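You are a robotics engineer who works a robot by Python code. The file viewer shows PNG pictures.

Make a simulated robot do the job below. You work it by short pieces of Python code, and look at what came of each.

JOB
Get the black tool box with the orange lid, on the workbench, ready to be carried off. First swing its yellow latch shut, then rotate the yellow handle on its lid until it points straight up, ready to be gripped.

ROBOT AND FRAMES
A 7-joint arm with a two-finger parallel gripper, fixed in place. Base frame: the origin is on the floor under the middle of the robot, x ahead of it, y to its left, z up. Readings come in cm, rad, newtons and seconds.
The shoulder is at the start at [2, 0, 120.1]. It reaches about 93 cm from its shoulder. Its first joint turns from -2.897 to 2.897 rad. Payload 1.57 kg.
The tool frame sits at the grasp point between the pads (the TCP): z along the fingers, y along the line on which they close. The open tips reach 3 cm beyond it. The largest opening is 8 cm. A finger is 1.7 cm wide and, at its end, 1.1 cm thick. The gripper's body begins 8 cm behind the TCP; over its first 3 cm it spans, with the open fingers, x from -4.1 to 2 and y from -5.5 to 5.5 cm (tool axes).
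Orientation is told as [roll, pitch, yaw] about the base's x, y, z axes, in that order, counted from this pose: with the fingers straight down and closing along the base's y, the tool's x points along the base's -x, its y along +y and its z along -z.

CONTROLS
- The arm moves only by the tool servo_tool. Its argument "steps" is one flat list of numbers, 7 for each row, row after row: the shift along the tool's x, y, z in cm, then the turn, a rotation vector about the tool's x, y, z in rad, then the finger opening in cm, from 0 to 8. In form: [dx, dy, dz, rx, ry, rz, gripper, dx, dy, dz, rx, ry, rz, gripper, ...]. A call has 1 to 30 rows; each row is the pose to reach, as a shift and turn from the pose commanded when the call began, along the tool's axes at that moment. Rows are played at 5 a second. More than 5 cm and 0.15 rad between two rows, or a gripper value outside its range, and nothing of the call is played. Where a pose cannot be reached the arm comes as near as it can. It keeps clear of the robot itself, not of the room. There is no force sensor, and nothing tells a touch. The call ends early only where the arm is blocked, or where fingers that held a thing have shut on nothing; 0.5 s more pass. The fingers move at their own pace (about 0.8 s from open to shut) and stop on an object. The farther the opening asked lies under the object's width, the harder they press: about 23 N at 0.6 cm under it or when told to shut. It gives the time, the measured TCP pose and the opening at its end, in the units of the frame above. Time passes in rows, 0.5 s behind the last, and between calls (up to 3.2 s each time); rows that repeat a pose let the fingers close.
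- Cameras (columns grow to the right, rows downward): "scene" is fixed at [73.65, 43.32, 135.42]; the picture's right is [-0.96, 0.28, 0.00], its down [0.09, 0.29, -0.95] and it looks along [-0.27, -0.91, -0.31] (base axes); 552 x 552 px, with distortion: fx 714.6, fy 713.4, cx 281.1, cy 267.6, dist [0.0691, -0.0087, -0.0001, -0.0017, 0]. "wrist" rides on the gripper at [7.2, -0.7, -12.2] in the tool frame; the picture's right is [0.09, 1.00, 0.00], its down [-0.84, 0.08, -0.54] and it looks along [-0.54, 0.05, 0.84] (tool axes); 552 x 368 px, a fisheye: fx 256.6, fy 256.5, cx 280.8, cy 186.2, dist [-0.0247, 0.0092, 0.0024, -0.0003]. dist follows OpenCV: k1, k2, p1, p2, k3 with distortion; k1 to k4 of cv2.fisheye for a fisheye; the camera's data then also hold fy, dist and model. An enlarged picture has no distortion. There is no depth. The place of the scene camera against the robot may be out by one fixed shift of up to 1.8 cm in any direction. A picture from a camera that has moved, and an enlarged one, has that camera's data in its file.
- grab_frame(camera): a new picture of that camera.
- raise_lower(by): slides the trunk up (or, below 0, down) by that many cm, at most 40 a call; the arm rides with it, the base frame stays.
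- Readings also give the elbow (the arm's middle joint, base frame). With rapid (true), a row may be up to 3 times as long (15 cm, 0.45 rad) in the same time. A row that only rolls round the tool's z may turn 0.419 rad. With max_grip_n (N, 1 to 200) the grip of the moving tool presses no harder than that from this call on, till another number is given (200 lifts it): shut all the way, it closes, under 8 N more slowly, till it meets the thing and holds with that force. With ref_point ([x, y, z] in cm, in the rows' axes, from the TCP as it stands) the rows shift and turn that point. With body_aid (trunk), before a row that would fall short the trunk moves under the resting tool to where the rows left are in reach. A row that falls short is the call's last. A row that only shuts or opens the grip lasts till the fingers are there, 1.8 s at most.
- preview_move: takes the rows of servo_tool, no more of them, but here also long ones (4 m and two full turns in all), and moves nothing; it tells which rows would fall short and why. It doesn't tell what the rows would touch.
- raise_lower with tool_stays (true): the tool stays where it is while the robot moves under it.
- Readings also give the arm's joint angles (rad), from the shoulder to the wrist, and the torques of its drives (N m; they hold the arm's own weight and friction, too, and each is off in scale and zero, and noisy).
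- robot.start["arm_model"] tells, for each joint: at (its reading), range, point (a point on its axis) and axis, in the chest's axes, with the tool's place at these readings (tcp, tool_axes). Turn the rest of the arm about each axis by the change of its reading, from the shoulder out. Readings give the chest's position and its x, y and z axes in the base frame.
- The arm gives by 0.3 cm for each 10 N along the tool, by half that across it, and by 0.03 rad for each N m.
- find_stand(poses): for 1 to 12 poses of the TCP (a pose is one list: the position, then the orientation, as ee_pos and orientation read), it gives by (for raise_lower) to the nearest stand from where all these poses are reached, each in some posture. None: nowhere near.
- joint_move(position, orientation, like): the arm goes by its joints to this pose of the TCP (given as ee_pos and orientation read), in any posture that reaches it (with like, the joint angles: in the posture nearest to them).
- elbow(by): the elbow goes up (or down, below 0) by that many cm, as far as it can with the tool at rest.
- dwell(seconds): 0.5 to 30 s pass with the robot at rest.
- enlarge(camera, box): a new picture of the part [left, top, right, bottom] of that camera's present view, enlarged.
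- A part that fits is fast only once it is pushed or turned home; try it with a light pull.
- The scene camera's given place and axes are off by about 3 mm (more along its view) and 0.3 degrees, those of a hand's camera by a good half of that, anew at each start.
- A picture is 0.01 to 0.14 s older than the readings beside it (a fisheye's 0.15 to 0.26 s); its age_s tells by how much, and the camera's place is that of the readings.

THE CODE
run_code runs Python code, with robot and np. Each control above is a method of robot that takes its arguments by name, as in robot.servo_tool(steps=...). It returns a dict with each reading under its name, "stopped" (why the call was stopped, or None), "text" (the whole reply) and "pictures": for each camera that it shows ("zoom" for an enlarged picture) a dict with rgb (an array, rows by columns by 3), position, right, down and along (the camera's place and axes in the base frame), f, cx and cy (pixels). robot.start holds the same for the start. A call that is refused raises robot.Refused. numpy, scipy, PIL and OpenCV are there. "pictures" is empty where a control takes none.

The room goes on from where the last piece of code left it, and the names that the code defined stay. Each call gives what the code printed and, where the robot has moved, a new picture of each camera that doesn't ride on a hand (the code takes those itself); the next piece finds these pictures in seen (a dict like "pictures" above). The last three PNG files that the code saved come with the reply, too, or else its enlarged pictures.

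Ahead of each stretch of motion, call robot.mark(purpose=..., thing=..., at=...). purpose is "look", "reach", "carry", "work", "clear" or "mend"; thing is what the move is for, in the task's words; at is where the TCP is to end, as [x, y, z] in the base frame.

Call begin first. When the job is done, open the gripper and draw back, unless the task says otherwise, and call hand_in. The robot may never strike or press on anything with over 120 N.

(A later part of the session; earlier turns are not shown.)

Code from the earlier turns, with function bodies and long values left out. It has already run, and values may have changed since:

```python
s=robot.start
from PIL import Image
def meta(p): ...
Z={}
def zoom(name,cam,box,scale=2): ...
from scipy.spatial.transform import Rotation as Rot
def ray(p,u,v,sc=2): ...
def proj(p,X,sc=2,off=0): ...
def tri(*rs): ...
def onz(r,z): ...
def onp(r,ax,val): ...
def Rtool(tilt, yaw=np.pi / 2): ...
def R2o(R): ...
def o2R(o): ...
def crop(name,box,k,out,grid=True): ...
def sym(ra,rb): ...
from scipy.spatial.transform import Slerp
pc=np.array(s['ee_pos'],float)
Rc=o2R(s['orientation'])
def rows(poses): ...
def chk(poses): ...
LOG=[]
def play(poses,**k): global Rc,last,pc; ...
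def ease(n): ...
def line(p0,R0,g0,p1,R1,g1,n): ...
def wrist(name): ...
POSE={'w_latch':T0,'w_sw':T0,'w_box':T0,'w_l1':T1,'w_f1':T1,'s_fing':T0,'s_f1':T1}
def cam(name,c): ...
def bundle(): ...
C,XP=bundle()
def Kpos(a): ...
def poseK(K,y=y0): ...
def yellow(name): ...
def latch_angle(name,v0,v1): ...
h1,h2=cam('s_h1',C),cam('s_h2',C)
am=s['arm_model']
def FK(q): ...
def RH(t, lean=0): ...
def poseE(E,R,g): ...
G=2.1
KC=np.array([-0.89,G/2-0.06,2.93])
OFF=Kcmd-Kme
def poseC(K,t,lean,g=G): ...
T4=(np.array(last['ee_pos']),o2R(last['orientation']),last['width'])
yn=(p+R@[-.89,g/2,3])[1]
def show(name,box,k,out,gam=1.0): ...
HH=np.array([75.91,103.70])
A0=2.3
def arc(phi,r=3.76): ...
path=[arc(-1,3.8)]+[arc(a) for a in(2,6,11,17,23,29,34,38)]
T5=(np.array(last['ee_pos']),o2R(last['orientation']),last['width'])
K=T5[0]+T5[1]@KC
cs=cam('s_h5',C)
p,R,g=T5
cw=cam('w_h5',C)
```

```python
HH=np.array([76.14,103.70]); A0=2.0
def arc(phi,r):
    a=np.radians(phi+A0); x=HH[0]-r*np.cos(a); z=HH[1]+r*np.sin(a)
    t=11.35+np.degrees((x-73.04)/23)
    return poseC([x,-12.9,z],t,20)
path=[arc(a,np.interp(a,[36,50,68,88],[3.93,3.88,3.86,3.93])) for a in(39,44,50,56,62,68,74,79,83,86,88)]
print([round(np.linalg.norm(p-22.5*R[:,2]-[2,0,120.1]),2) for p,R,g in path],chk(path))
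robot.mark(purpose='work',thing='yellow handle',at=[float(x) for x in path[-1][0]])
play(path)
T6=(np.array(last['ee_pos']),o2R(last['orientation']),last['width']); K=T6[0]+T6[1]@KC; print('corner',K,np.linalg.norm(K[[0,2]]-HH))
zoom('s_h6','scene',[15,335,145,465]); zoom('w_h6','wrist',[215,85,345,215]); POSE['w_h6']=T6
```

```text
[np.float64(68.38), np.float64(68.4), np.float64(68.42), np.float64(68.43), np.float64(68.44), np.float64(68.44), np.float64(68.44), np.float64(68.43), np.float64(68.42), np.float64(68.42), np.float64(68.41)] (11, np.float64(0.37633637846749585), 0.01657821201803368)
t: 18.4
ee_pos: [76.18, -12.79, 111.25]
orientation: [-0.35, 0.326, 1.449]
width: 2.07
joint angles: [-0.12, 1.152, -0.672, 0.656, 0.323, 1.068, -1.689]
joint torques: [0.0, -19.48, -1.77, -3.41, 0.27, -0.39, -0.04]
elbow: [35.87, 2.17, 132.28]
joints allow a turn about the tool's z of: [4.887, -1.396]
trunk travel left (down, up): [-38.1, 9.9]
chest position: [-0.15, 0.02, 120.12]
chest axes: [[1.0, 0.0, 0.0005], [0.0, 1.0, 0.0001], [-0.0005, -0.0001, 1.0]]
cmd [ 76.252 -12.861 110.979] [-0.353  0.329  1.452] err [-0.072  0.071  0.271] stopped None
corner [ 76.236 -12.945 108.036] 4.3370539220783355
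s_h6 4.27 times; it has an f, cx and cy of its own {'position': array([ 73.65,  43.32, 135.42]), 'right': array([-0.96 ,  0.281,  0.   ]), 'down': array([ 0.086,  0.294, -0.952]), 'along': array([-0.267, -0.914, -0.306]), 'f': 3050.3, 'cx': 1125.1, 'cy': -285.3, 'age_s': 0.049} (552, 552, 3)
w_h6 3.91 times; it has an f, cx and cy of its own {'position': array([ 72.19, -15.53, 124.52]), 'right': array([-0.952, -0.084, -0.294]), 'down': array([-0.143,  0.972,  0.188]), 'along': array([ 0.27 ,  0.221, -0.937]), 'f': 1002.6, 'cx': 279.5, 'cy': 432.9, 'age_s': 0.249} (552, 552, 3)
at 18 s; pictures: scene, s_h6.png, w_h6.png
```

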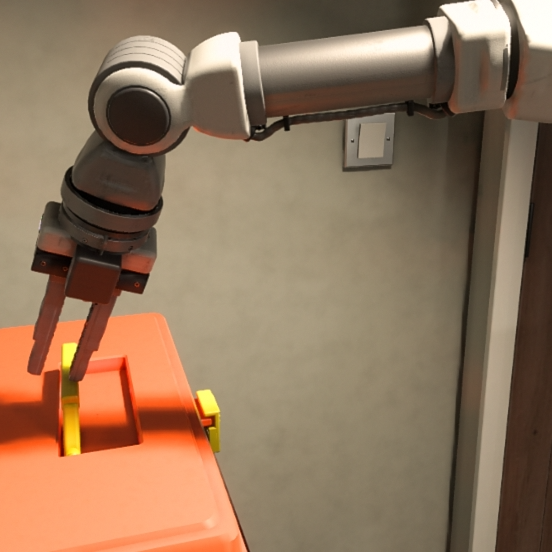

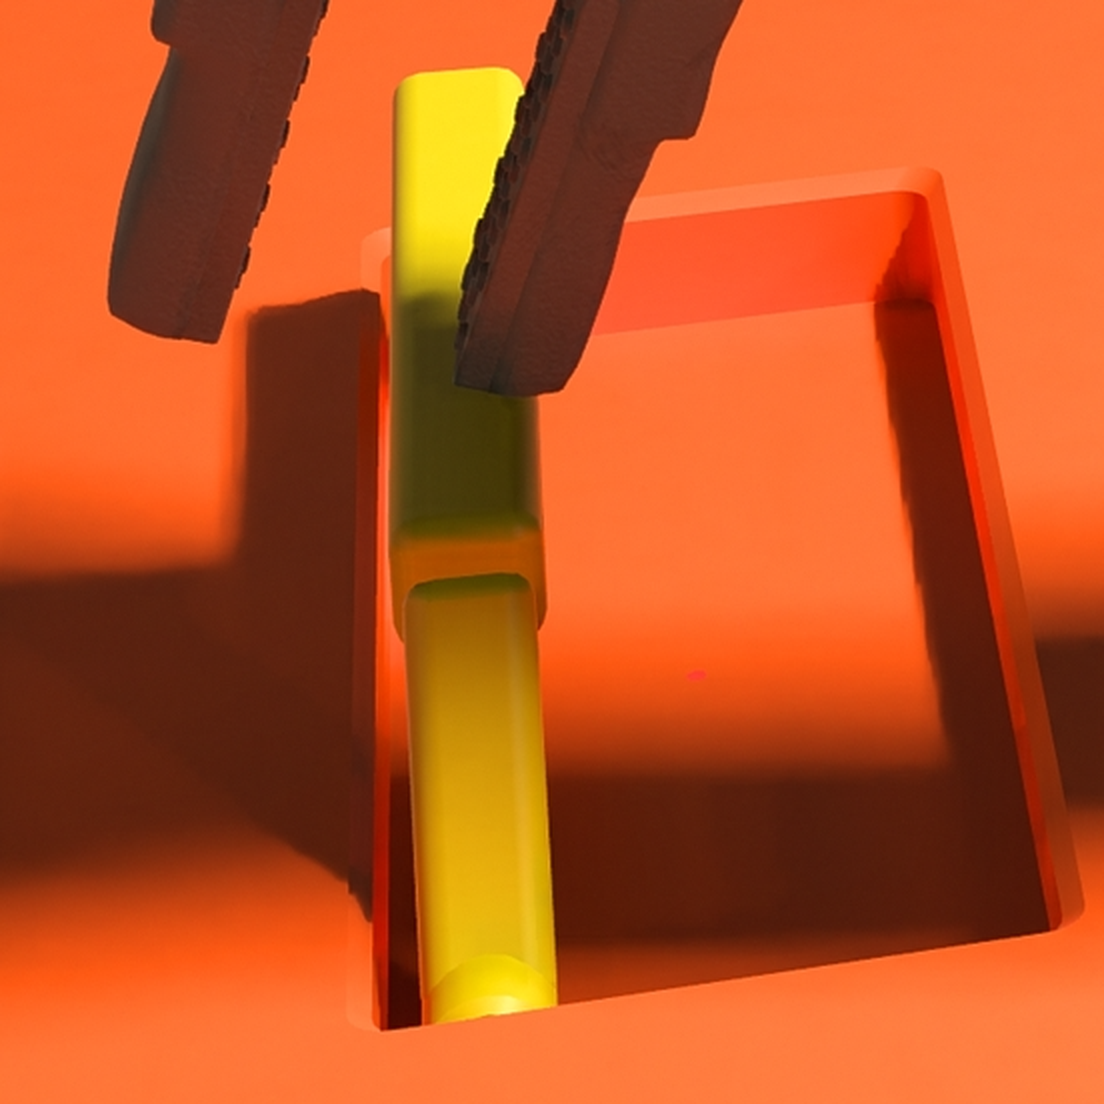

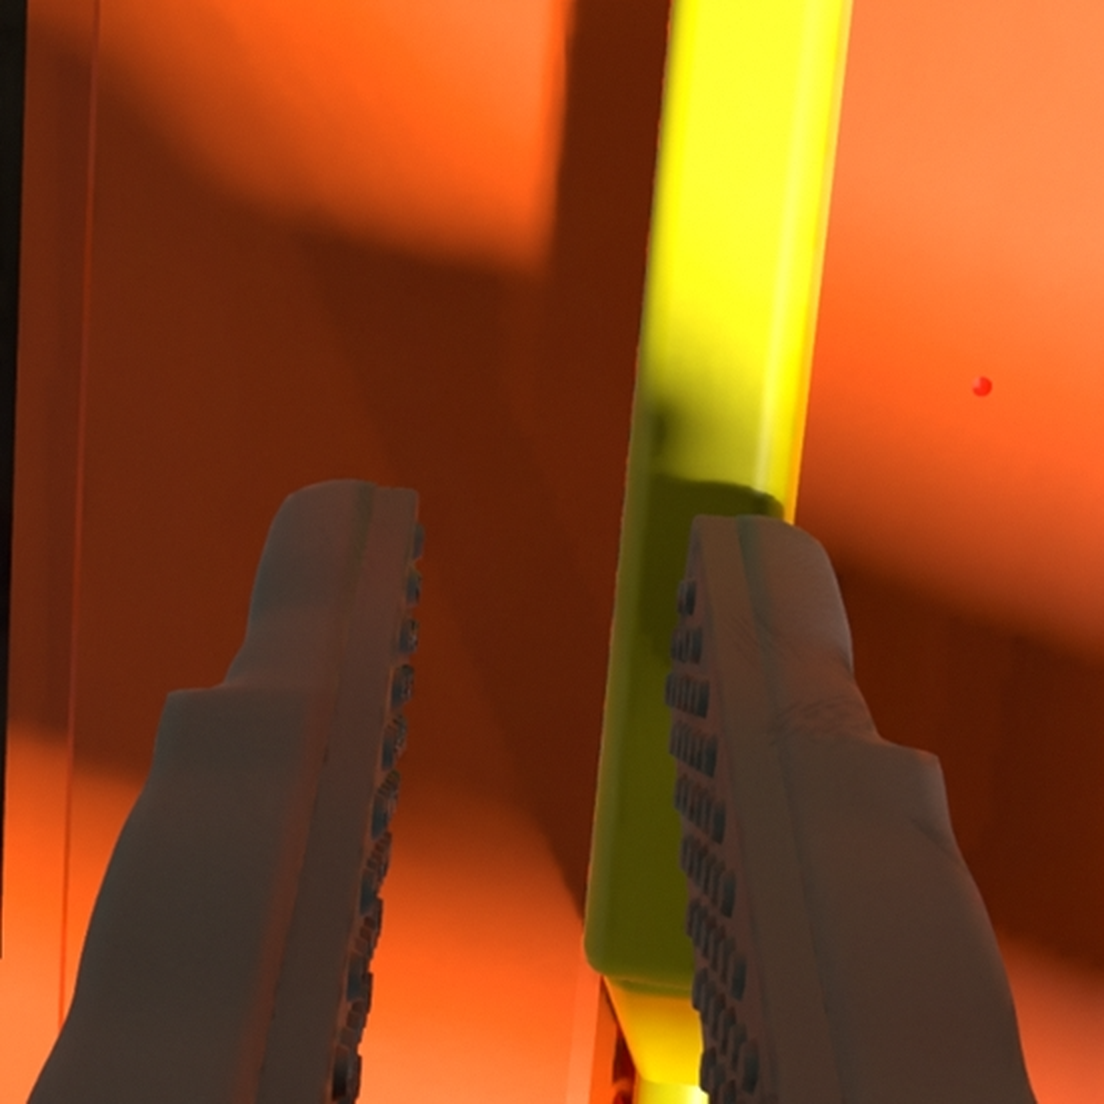

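```python
def edges(name,v,u0,u1):
    a=Z[name]['rgb'].astype(float); q=a[v,u0:u1,1]/np.maximum(a[v,u0:u1,0],1); i=np.where(q>0.52)[0]; l,r=i.min(),i.max()
    return u0+l-(q[l]-.52)/(q[l]-q[l-1]),u0+r+(q[r]-.52)/(q[r]-q[r+1])
def handle_angle(name):
    c=cam(name,C); out=[]
    for v,y in((305,-10.8),(335,-10.5),(420,-9.5),(498,-8.6)):
        l,r=edges(name,v,170,300); a,b=onp(ray(c,l,v,1),1,y),onp(ray(c,r,v,1),1,y); out.append((a+b)/2); print(v,out[-1],round(a[0]-b[0],2))
    o=np.array(out); print('angle',90+np.degrees(np.arctan(np.polyfit(o[:,2],o[:,0],1)[0])))
    l,r=edges(name,55,170,262) if False else (0,0)
handle_angle('s_h6')
cs,cw=cam('s_h6',C),cam('w_h6',C)
d=tri(ray(cs,697,676),ray(cw,982,386)); print('dot',d)
print('dot scene',onz(ray(cs,697,676),102.82),'dot wrist',onz(ray(cw,982,386),102.82))
print('bar wrist',onz(ray(cw,640,340),107.4),onz(ray(cw,812,340),106.5))
```

```text
305 [ 76.113 -10.8   106.625] 1.03
335 [ 76.085 -10.5   106.147] 1.1
420 [ 76.108  -9.5   104.912] 1.13
498 [ 76.126  -8.6   103.798] 1.09
angle 89.5228012954503
dot (array([ 74.096, -15.912, 102.868]), [array([-0.062,  0.004, -0.006]), array([ 0.062, -0.004,  0.006])])
dot scene [ 74.033 -15.986 102.82 ] dot wrist [ 74.164 -15.917 102.82 ]
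bar wrist [ 76.617 -15.949 107.4  ] [ 75.311 -16.092 106.5  ]
at 18 s; pictures: none, as the robot has not moved
```

```python
Pend=pc+[-12,0,12]; Rend=RH(24,12); sl=Slerp([0,1],Rot.from_matrix([Rc,Rend]))
offs=[(0,0.25),(0,0.65),(-0.05,1.3),(-0.4,2.4),(-1.3,3.9),(-2.9,5.6),(-5,7.4),(-7.3,9.0),(-9.4,10.4),(-10.9,11.3),(-11.7,11.8),(-12,12)]
path=[(pc+[dx,0,dz],sl(-dx/12).as_matrix(),G if dz<3.5 else 8.0) for dx,dz in offs]
print([round(np.linalg.norm(p-22.5*R[:,2]-[2,0,120.1]),1) for p,R,g in path],chk(path))
robot.mark(purpose='clear',thing='yellow handle',at=[float(x) for x in Pend])
play(path)
T7=(np.array(last['ee_pos']),o2R(last['orientation']),last['width'])
zoom('s_h7','scene',[15,335,145,465]); zoom('s_l7','scene',[170,365,262,457]); wrist('w7')
handle_angle('s_h7'); latch_angle('s_l7',345,505)
```

```text
[np.float64(68.4), np.float64(68.5), np.float64(68.6), np.float64(68.4), np.float64(67.7), np.float64(66.3), np.float64(64.5), np.float64(62.5), np.float64(60.7), np.float64(59.5), np.float64(58.9), np.float64(58.6)] (12, np.float64(2.8017851452243745), 0.031423841177554555)
t: 21.2
ee_pos: [64.25, -12.72, 122.82]
orientation: [-0.424, 0.192, 1.486]
width: 8.04
joint angles: [-0.293, 0.595, -0.7, 1.368, 0.342, 0.852, -1.925]
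joint torques: [0.13, -16.2, -3.34, -6.25, -0.04, -0.46, 0.0]
elbow: [24.02, 4.32, 148.64]
joints allow a turn about the tool's z of: [5.411, -1.571]
trunk travel left (down, up): [-38.1, 9.9]
chest position: [-0.04, -0.03, 120.2]
chest axes: [[1.0, 0.0, -0.0001], [0.0, 1.0, 0.0], [0.0001, 0.0, 1.0]]
cmd [ 64.252 -12.861 122.979] [-0.427  0.191  1.485] err [-0.002  0.141 -0.159] stopped None
s_h7 4.27 times; it has an f, cx and cy of its own {'position': array([ 73.65,  43.32, 135.42]), 'right': array([-0.96 ,  0.281,  0.   ]), 'down': array([ 0.086,  0.294, -0.952]), 'along': array([-0.267, -0.914, -0.306]), 'f': 3050.3, 'cx': 1125.1, 'cy': -285.3, 'age_s': 0.031} (552, 552, 3)
s_l7 6.02 times; it has an f, cx and cy of its own {'position': array([ 73.65,  43.32, 135.42]), 'right': array([-0.96 ,  0.281,  0.   ]), 'down': array([ 0.086,  0.294, -0.952]), 'along': array([-0.267, -0.914, -0.306]), 'f': 4300.1, 'cx': 666.0, 'cy': -584.5, 'age_s': 0.031} (552, 552, 3)
Traceback (most recent call last):
  File "code27", line 10, in <module>
    handle_angle('s_h7'); latch_angle('s_l7',345,505)
    ~~~~~~~~~~~~^^^^^^^^
  File "code26", line 8, in handle_angle
    l,r=edges(name,v,170,300); a,b=onp(ray(c,l,v,1),1,y),onp(ray(c,r,v,1),1,y); out.append((a+b)/2); print(v,out[-1],round(a[0]-b[0],2))
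        ~~~~~^^^^^^^^^^^^^^^^
  File "code26", line 3, in edges
    a=Z[name]['rgb'].astype(float); q=a[v,u0:u1,1]/np.maximum(a[v,u0:u1,0],1); i=np.where(q>0.52)[0]; l,r=i.min(),i.max()
                                                                                                          ~~~~~^^
ValueError: zero-size array to reduction operation minimum which has no identity
at 21 s; pictures: scene, s_h7.png, s_l7.png, w7.png
```

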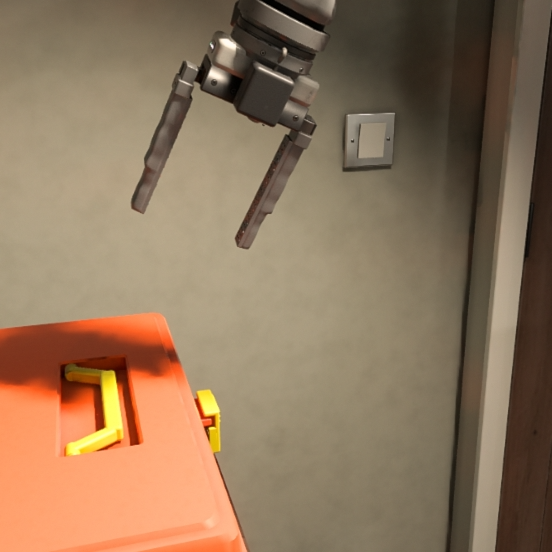

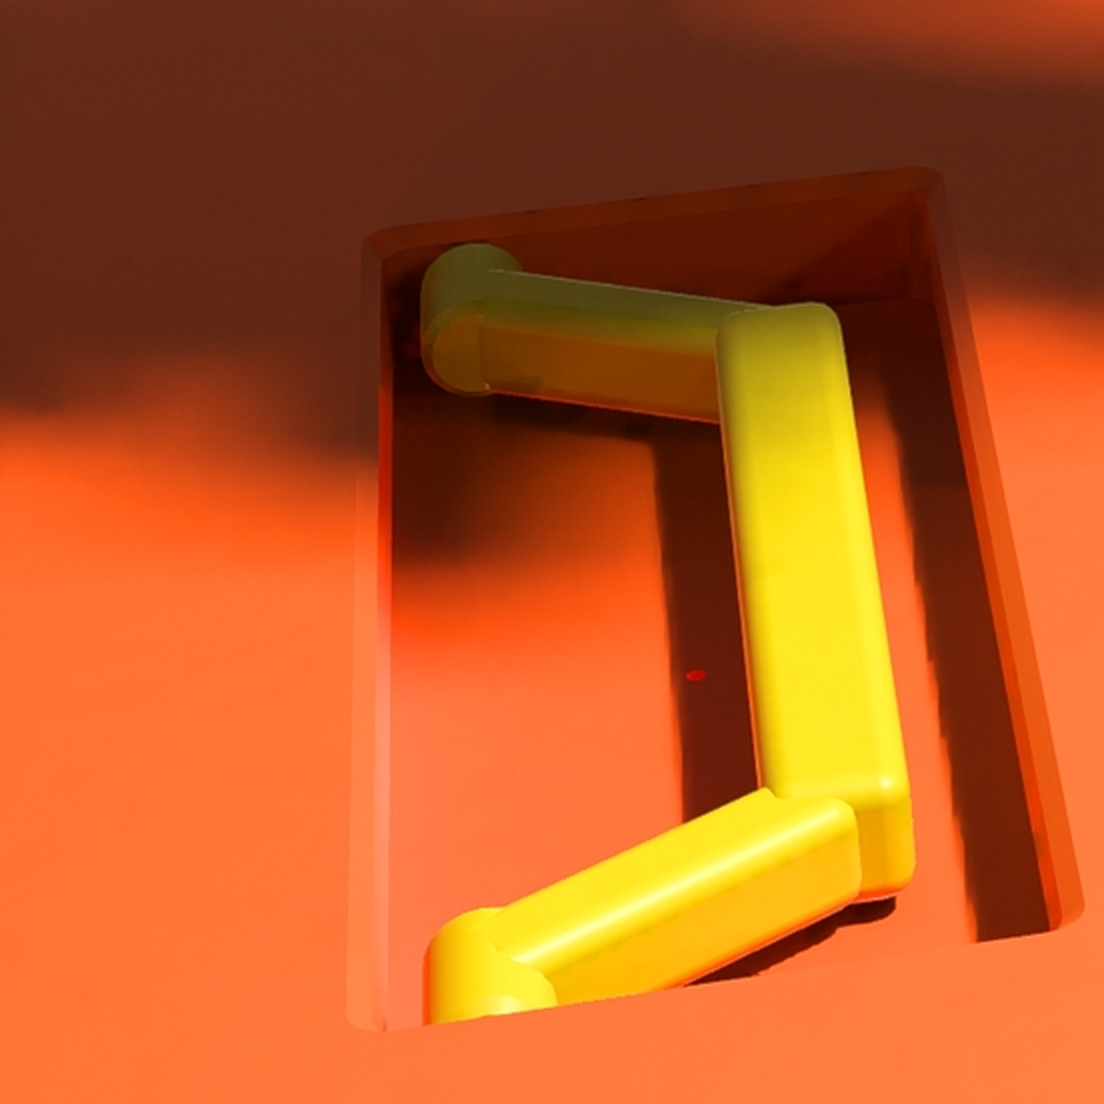

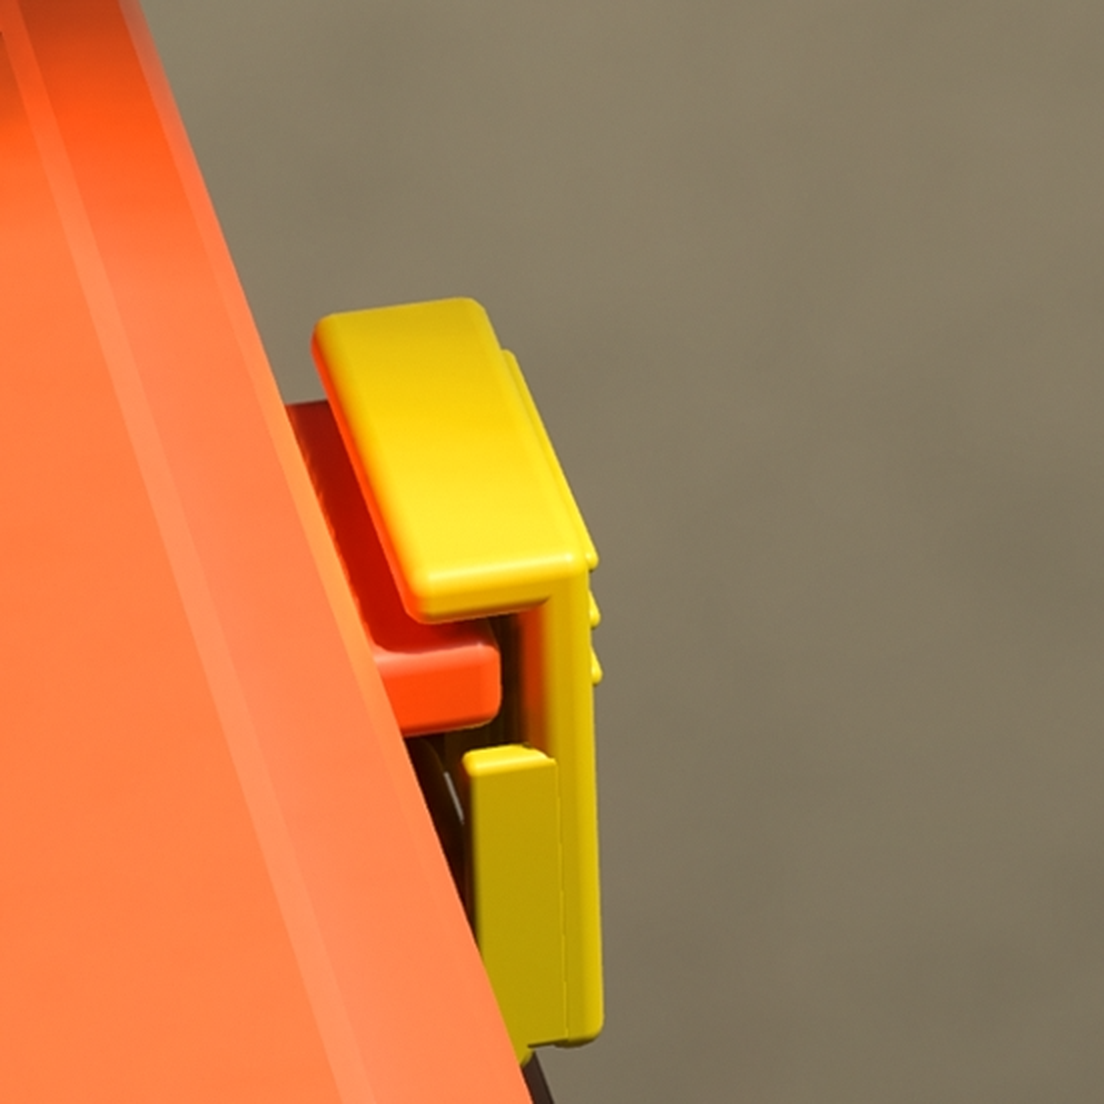

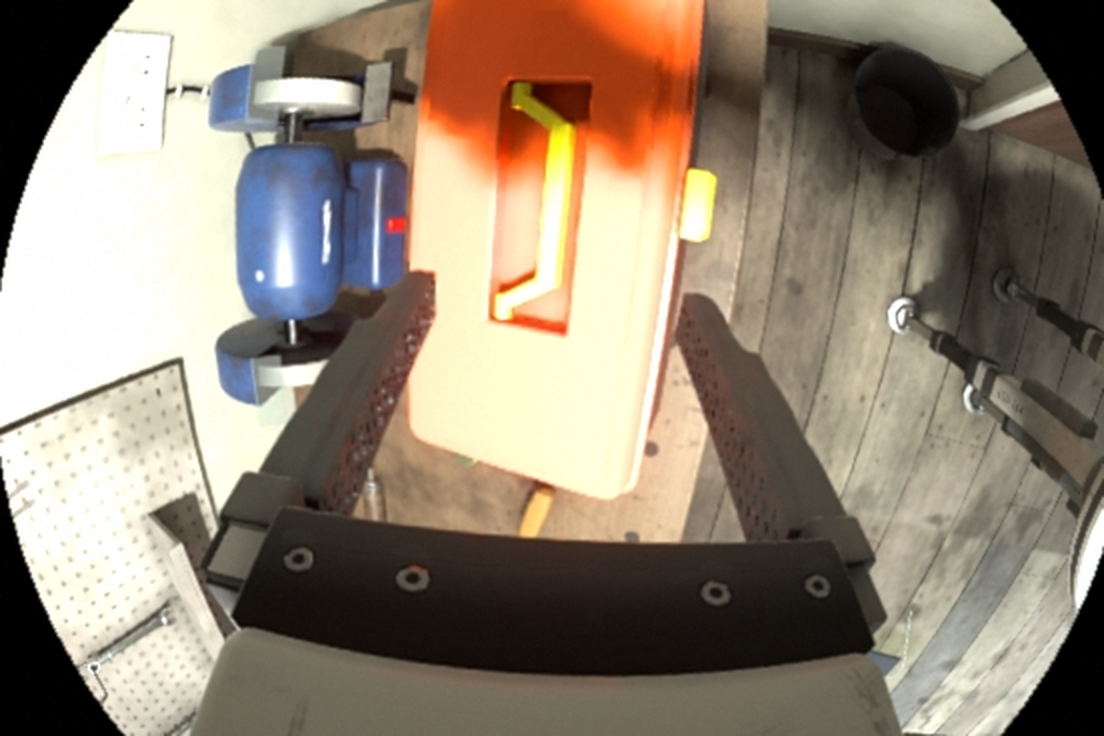

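```python
def FKa(q):
    T=np.eye(4); pts=[];axs=[]
    for i in range(7):
        a=np.array(am['axis'][i]);a/=np.linalg.norm(a);p=np.array(am['point'][i])
        pts.append((T@np.r_[p,1])[:3]);axs.append(T[:3,:3]@a)
        M=np.eye(4);M[:3,:3]=Rot.from_rotvec(a*(q[i]-am['at'][i])).as_matrix();M[:3,3]=p-M[:3,:3]@p;T=T@M
    return (T@np.r_[am['tcp'],1])[:3]/100,T[:3,:3]@np.array(am['tool_axes']).T,np.array(pts)/100,np.array(axs)
def Jp(P,A,X,n=7):
    J=np.array([np.cross(A[i],X-P[i]) for i in range(7)]); J[n:]=0; return J
def Y(q):
    t,R,P,A=FKa(q); up=np.array([0,0,1.]); cols=[Jp(P,A,P[3],3)@up,Jp(P,A,P[5],4)@up]
    for k in(2,0): cols.append((Jp(P,A,P[5]+R[:,k])-Jp(P,A,P[5]))@up)
    return np.array(cols).T
free=[s,LOG[0],LOG[2],LOG[6]]
W=np.array([1,1,1,1,5,5,5.])
AA=np.vstack([Y(r['joint angles'])*W[:,None] for r in free]); bb=np.concatenate([np.array(r['joint torques'])*W for r in free])
th=np.linalg.lstsq(AA,bb,rcond=None)[0]; print(th)
def force(r):
    q=r['joint angles']; t,R,P,A=FKa(q); res=np.array(r['joint torques'])-Y(q)@th
    J=Jp(P,A,t+R@KC/100); F=np.linalg.lstsq(J*W[:,None],res*W,rcond=None)[0]; return F,res
for r in [s]+LOG: print(r['t'],*force(r))
show('s_h6',(170,240,310,530),4,'c.png',0.7)
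```

```text
[30.084 18.59   1.111 -0.031]
0.0 [-0.073 -0.058  0.582] [ 0.38  -0.604 -0.265  0.295  0.025 -0.025 -0.03 ]
4.4 [-0.041 -0.575 -0.852] [ 0.37   0.673 -0.634  0.407  0.06  -0.092 -0.045]
8.3 [ 1.105 -1.356  0.882] [ 0.01  -1.161 -0.271 -0.931  0.026 -0.52  -0.015]
12.1 [ 0.537 -0.12  -0.063] [ 0.13  -0.44  -0.027  0.632  0.052 -0.158 -0.045]
13.8 [ 2.724 -1.166 -6.193] [ 0.87   3.57   0.99   1.427  0.357 -0.525 -0.024]
15.9 [ 3.789 -0.157 -2.217] [-0.45   0.688  0.445  0.314  0.34  -0.845  0.014]
18.4 [ 1.836  0.149 -5.614] [ 0.     3.349  1.439  2.14   0.515  0.006 -0.05 ]
21.2 [-0.265 -0.186  0.175] [ 0.13  -0.057 -0.369  0.035 -0.035  0.026 -0.013]
at 21 s; pictures: c.png
```

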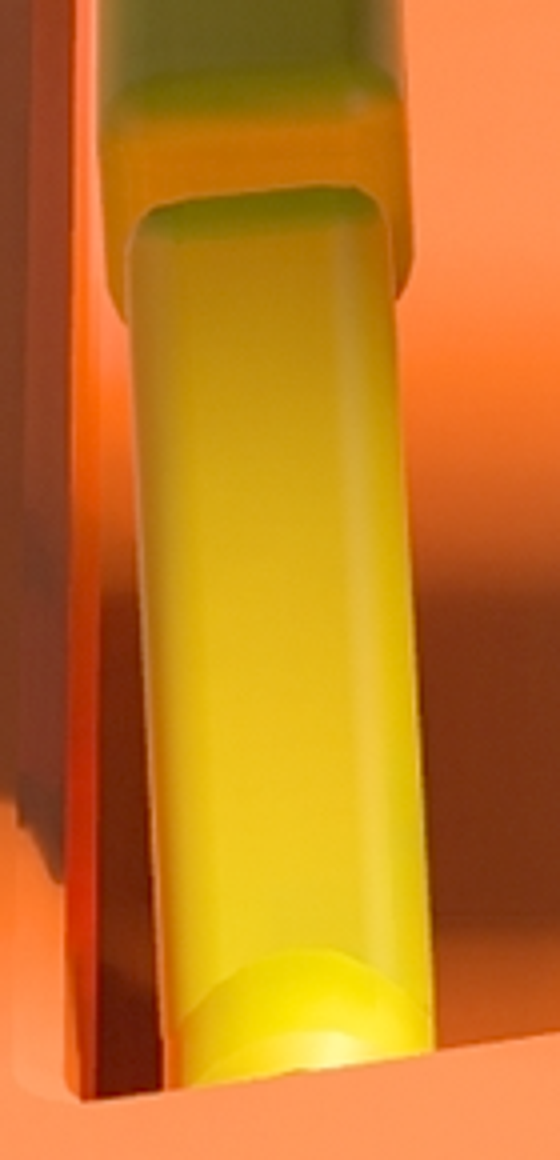

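```python
POSE['w7']=T7
print('switch',tri(ray(cam('w3',C),267,286),ray(cam('w7',C),406,224)))
print('lid rear',onz(ray(cam('w3',C),284,286),104.0),onz(ray(cam('w7',C),411,224),104.0))
print('dot',onz(ray(cam('s_h7',C),697,676),102.82),onz(ray(cam('s_h4',C),302,530),102.82))
print('bar front',onz(ray(cam('s_h7',C),890,640),104.1),onz(ray(cam('s_h3',C),579,520),104.1))
latch_angle('s_l7',345,505)
DX=0.225
p8,R8,_=poseC([71.8+DX,-12.9,104.8],7.8,20)
B=[pc,pc+[3,0,-4],p8+[-2.5,0,4],p8]; sl=Slerp([0,1],Rot.from_matrix([Rc,R8]))
path=[((1-u)**3*B[0]+3*u*(1-u)**2*B[1]+3*u*u*(1-u)*B[2]+u**3*B[3],sl(min(u,1)).as_matrix(),G) for u in ease(13)]
print(chk(path),robot.preview_move(steps=rows(path))['text'])
```

```text
switch (array([104.607, -10.891,  80.53 ]), [array([0.021, 0.003, 0.017]), array([-0.021, -0.003, -0.017])])
lid rear [ 84.377 -14.024 104.   ] [ 84.719 -13.596 104.   ]
dot [ 74.033 -15.986 102.82 ] [ 73.818 -15.975 102.82 ]
bar front [ 72.135 -13.818 104.1  ] [ 71.942 -13.196 104.1  ]
[ 63.299 -15.15  100.702] [ 63.285 -15.15   97.94 ] lean toward box deg 0.3053660061865763
(13, np.float64(2.2237914473818354), 0.03798516380233004) every row is in reach
at 21 s; pictures: scene
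```

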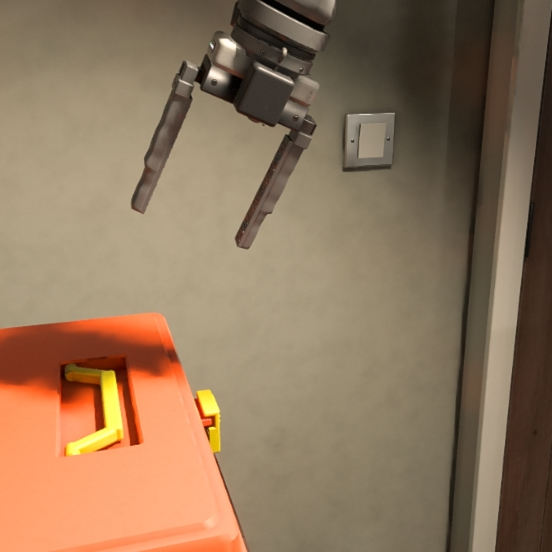

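```python
robot.mark(purpose='mend',thing='yellow handle',at=[float(x) for x in p8])
play(path)
T8=(np.array(last['ee_pos']),o2R(last['orientation']),last['width']); K=T8[0]+T8[1]@KC; print('corner',K)
zoom('s_h8','scene',[75,370,167,462])
print(proj(cam('s_h8',C),K))
```

```text
t: 24.2
ee_pos: [72.68, -12.77, 108.02]
orientation: [-0.147, 0.344, 1.522]
width: 2.13
joint angles: [-0.12, 1.189, -0.668, 0.651, 0.3, 1.215, -1.738]
joint torques: [0.4, -23.44, -3.09, -4.65, -0.23, -0.36, -0.02]
elbow: [36.33, 1.87, 131.18]
joints allow a turn about the tool's z of: [4.887, -1.396]
trunk travel left (down, up): [-38.1, 9.9]
chest position: [-0.07, 0.08, 120.07]
chest axes: [[1.0, 0.0, -0.0001], [0.0, 1.0, -0.0001], [0.0001, 0.0001, 1.0]]
cmd [ 72.767 -12.861 108.099] [-0.145  0.346  1.521] err [-0.087  0.091 -0.079] stopped None
corner [ 72.121 -12.931 104.855]
s_h8 6.03 times; it has an f, cx and cy of its own {'position': array([ 73.65,  43.32, 135.42]), 'right': array([-0.96 ,  0.281,  0.   ]), 'down': array([ 0.086,  0.294, -0.952]), 'along': array([-0.267, -0.914, -0.306]), 'f': 4307.8, 'cx': 1232.9, 'cy': -613.5, 'age_s': 0.047} (552, 552, 3)
[549.005 446.332]
at 24 s; pictures: scene, s_h8.png
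```

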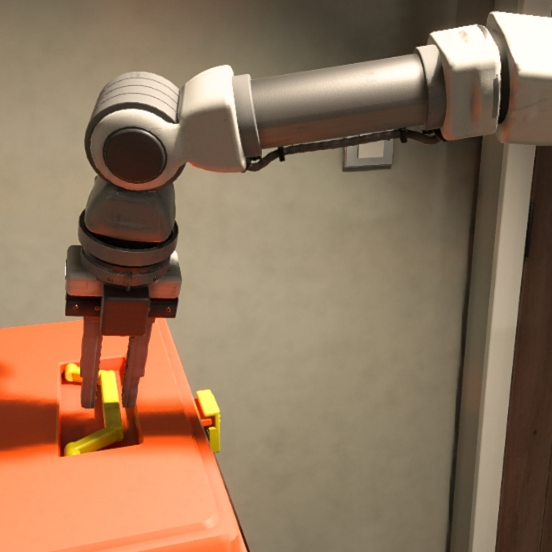

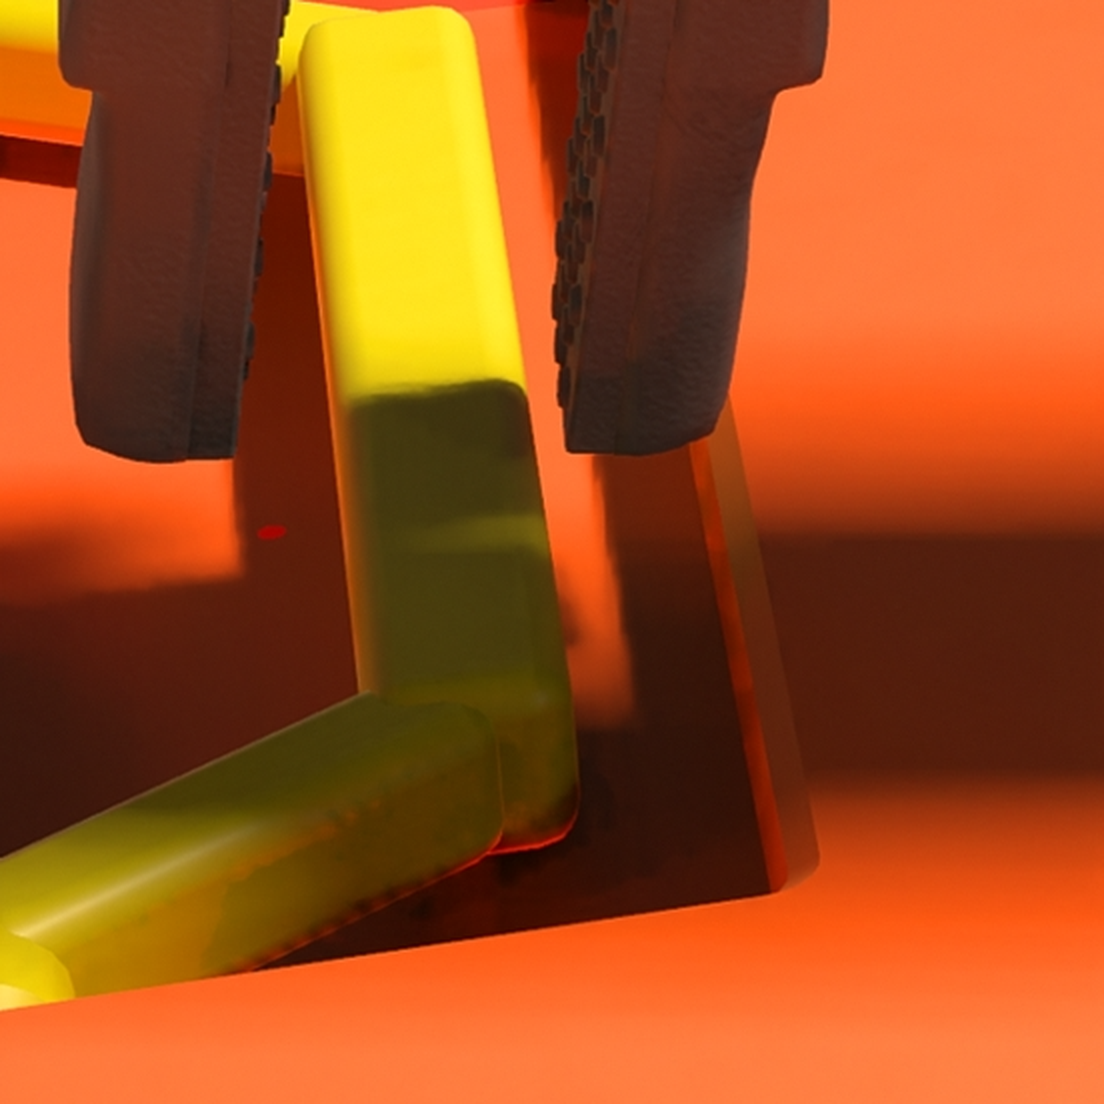

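```python
def arc(phi):
    r=np.interp(phi,[0,38,50,68,88,96],[3.87,3.90,3.87,3.86,3.95,4.02])
    a=np.radians(phi+A0); x=HH[0]-r*np.cos(a); z=HH[1]+r*np.sin(a)
    t=7.3+np.degrees((x-72.27)/23.5)+2.0*min(1,max(phi-6,0)/40)
    return poseC([x,-12.9,z],t,20)
path=[poseC([71.82+DX,-12.9,104.58],7.5,20),poseC([71.84+DX,-12.9,104.28],7.3,20),poseC([71.87+DX,-12.9,103.95],7.2,20),poseC([71.91+DX,-12.9,103.62],7.2,20),poseC([71.94+DX,-12.9,103.38],7.2,20),poseC([71.97+DX,-12.9,103.36],7.2,20)]
path+=[arc(a) for a in(-2,2,6,11,17,23,29,35,41,47,53,59,65,71,77,82,86,90,92.5,94)]
print([round(float(np.linalg.norm(p-22.5*R[:,2]-[2,0,120.1])),2) for p,R,g in path],chk(path))
robot.mark(purpose='mend',thing='yellow handle',at=[float(x) for x in path[-1][0]])
play(path)
T9=(np.array(last['ee_pos']),o2R(last['orientation']),last['width']); K=T9[0]+T9[1]@KC; print('corner',K,np.linalg.norm(K[[0,2]]-HH),force(last))
zoom('s_h9','scene',[15,335,145,465]); zoom('w_h9','wrist',[215,85,345,215]); POSE['w_h9']=T9
try: handle_angle('s_h9')
except Exception as ex: print(ex)
```

```text
[68.8, 68.86, 68.9, 68.9, 68.9, 68.93, 69.0, 69.03, 69.06, 68.99, 68.91, 68.83, 68.75, 68.66, 68.57, 68.49, 68.52, 68.54, 68.55, 68.56, 68.56, 68.56, 68.56, 68.55, 68.55, 68.54] (26, np.float64(0.4044929617225157), 0.01725376562538716)
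t: 29.7
ee_pos: [76.41, -12.89, 111.29]
orientation: [-0.367, 0.334, 1.447]
width: 2.13
joint angles: [-0.129, 1.159, -0.693, 0.656, 0.34, 1.051, -1.691]
joint torques: [-0.68, -18.02, -1.65, -3.98, 0.52, -0.42, -0.02]
elbow: [35.92, 2.2, 132.19]
joints allow a turn about the tool's z of: [4.887, -1.396]
trunk travel left (down, up): [-38.1, 9.9]
chest position: [-0.08, 0.04, 120.17]
chest axes: [[1.0, 0.0, 0.0007], [0.0, 1.0, -0.0001], [-0.0007, 0.0001, 1.0]]
cmd [ 76.633 -12.861 111.028] [-0.365  0.328  1.448] err [-0.223 -0.029  0.262] stopped None
corner [ 76.515 -13.077 108.079] 4.394915781165958 (array([ 2.745,  0.746, -7.179]), array([-0.68 ,  4.834,  1.654,  1.505,  0.765, -0.007, -0.031]))
s_h9 4.27 times; it has an f, cx and cy of its own {'position': array([ 73.65,  43.32, 135.42]), 'right': array([-0.96 ,  0.281,  0.   ]), 'down': array([ 0.086,  0.294, -0.952]), 'along': array([-0.267, -0.914, -0.306]), 'f': 3050.3, 'cx': 1125.1, 'cy': -285.3, 'age_s': 0.028} (552, 552, 3)
w_h9 3.91 times; it has an f, cx and cy of its own {'position': array([ 72.3 , -15.54, 124.44]), 'right': array([-0.948, -0.086, -0.306]), 'down': array([-0.146,  0.973,  0.179]), 'along': array([ 0.282,  0.214, -0.935]), 'f': 1002.6, 'cx': 279.5, 'cy': 432.9, 'age_s': 0.228} (552, 552, 3)
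305 [ 76.43  -10.8   106.673] 1.09
335 [ 76.378 -10.5   106.193] 1.09
420 [ 76.261  -9.5   104.937] 1.15
498 [ 76.203  -8.6   103.811] 1.09
angle 94.57794266656092
at 30 s; pictures: scene, s_h9.png, w_h9.png
```

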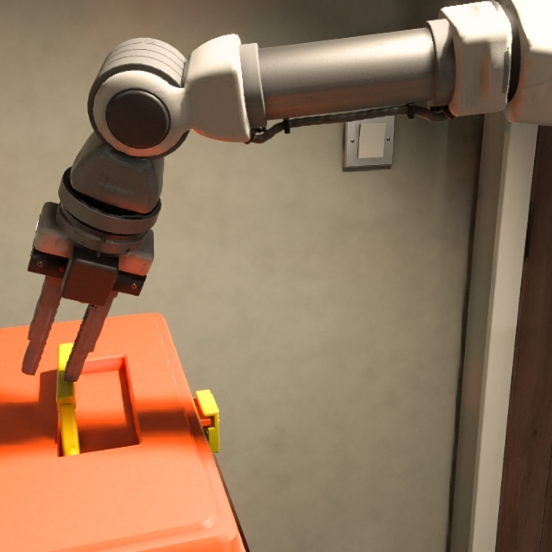

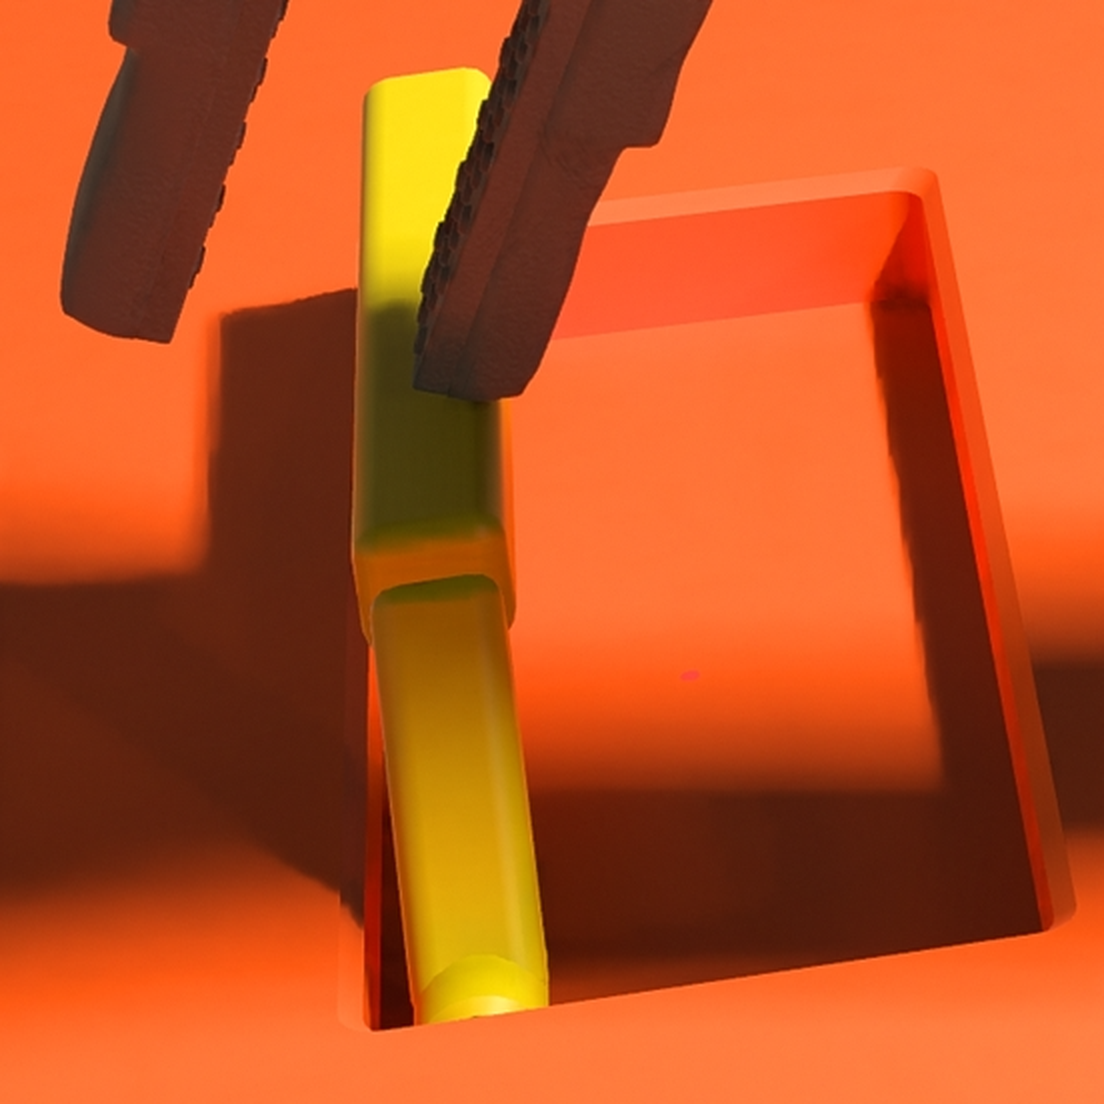

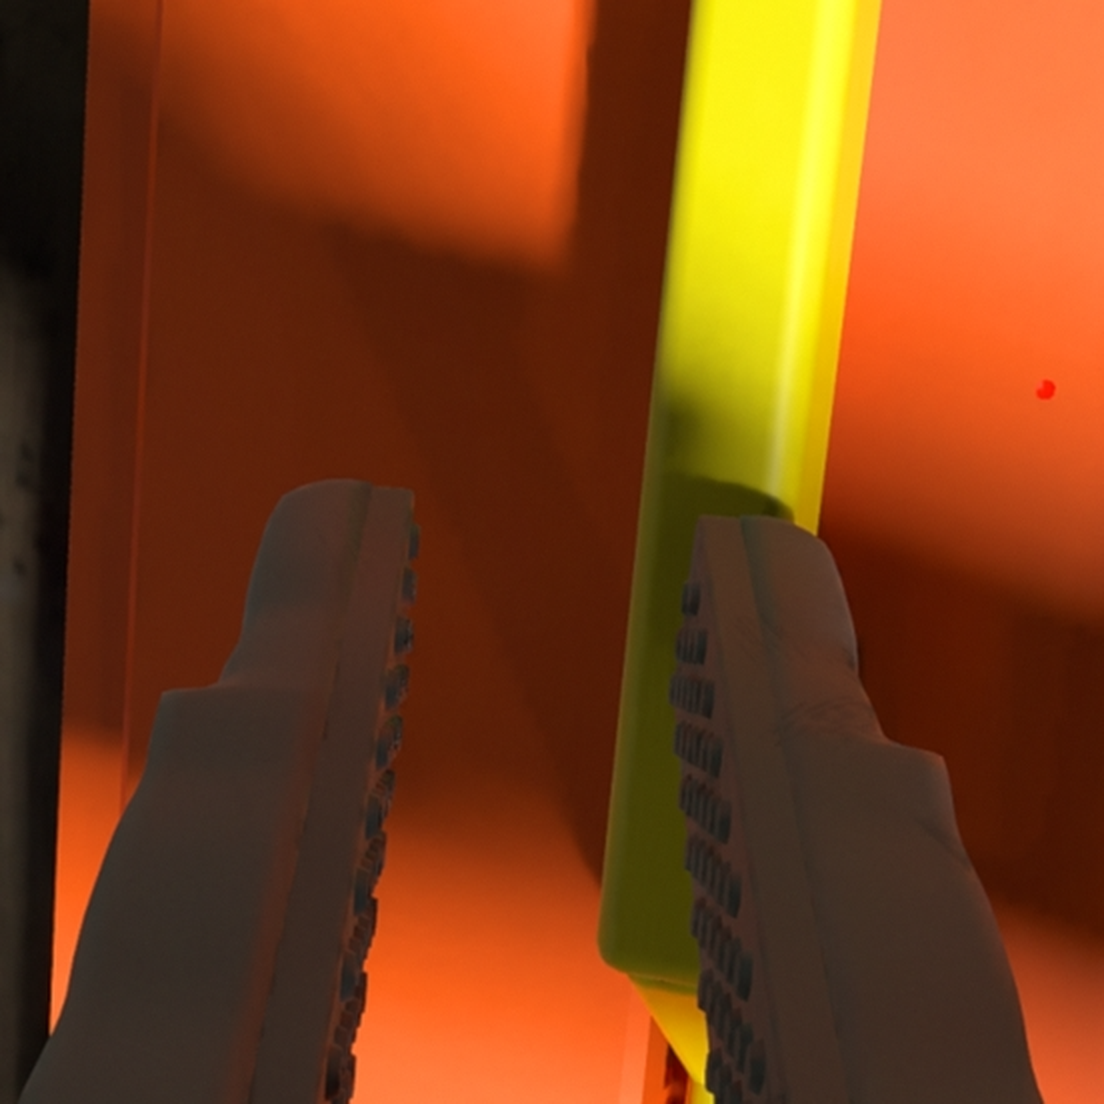

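```python
Kc=pc+Rc@KC-OFF
t_now=np.degrees(np.arcsin(-Rc[2,1])); print(Kc,t_now)
path=[poseC(Kc+[0.1,0,0.05],t_now+.25,20),poseC(Kc+[0.2,0,0.1],t_now+.5,20)]
robot.mark(purpose='work',thing='yellow handle',at=[float(x) for x in path[-1][0]])
play(path)
T10=(np.array(last['ee_pos']),o2R(last['orientation']),last['width']); K=T10[0]+T10[1]@KC; print('corner',K,np.linalg.norm(K[[0,2]]-HH),force(last))
zoom('s_h10','scene',[15,335,145,465]); handle_angle('s_h10')
```

```text
[ 76.558 -12.9   107.681] 19.755565891573987
t: 30.4
ee_pos: [76.51, -12.94, 111.27]
orientation: [-0.367, 0.33, 1.445]
width: 2.21
joint angles: [-0.126, 1.161, -0.691, 0.649, 0.344, 1.052, -1.689]
joint torques: [-0.17, -19.88, -1.99, -4.75, 0.32, -1.48, 0.04]
elbow: [36.01, 1.79, 131.9]
joints allow a turn about the tool's z of: [4.887, -1.396]
trunk travel left (down, up): [-38.1, 9.9]
chest position: [-0.11, 0.05, 120.16]
chest axes: [[1.0, 0.0, 0.001], [0.0, 1.0, -0.0002], [-0.001, 0.0002, 1.0]]
cmd [ 76.804 -12.861 111.127] [-0.374  0.327  1.445] err [-0.294 -0.079  0.143] stopped None
corner [ 76.616 -13.114 108.058] 4.384168268380134 (array([ 6.391, -0.606, -5.598]), array([-0.17 ,  3.004,  1.283,  0.742,  0.561, -1.064,  0.029]))
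s_h10 4.27 times; it has an f, cx and cy of its own {'position': array([ 73.65,  43.32, 135.42]), 'right': array([-0.96 ,  0.281,  0.   ]), 'down': array([ 0.086,  0.294, -0.952]), 'along': array([-0.267, -0.914, -0.306]), 'f': 3050.3, 'cx': 1125.1, 'cy': -285.3, 'age_s': 0.044} (552, 552, 3)
305 [ 76.453 -10.8   106.676] 1.08
335 [ 76.388 -10.5   106.195] 1.11
420 [ 76.282  -9.5   104.941] 1.15
498 [ 76.225  -8.6   103.815] 1.08
angle 94.4962085662336
at 30 s; pictures: scene, s_h10.png
```

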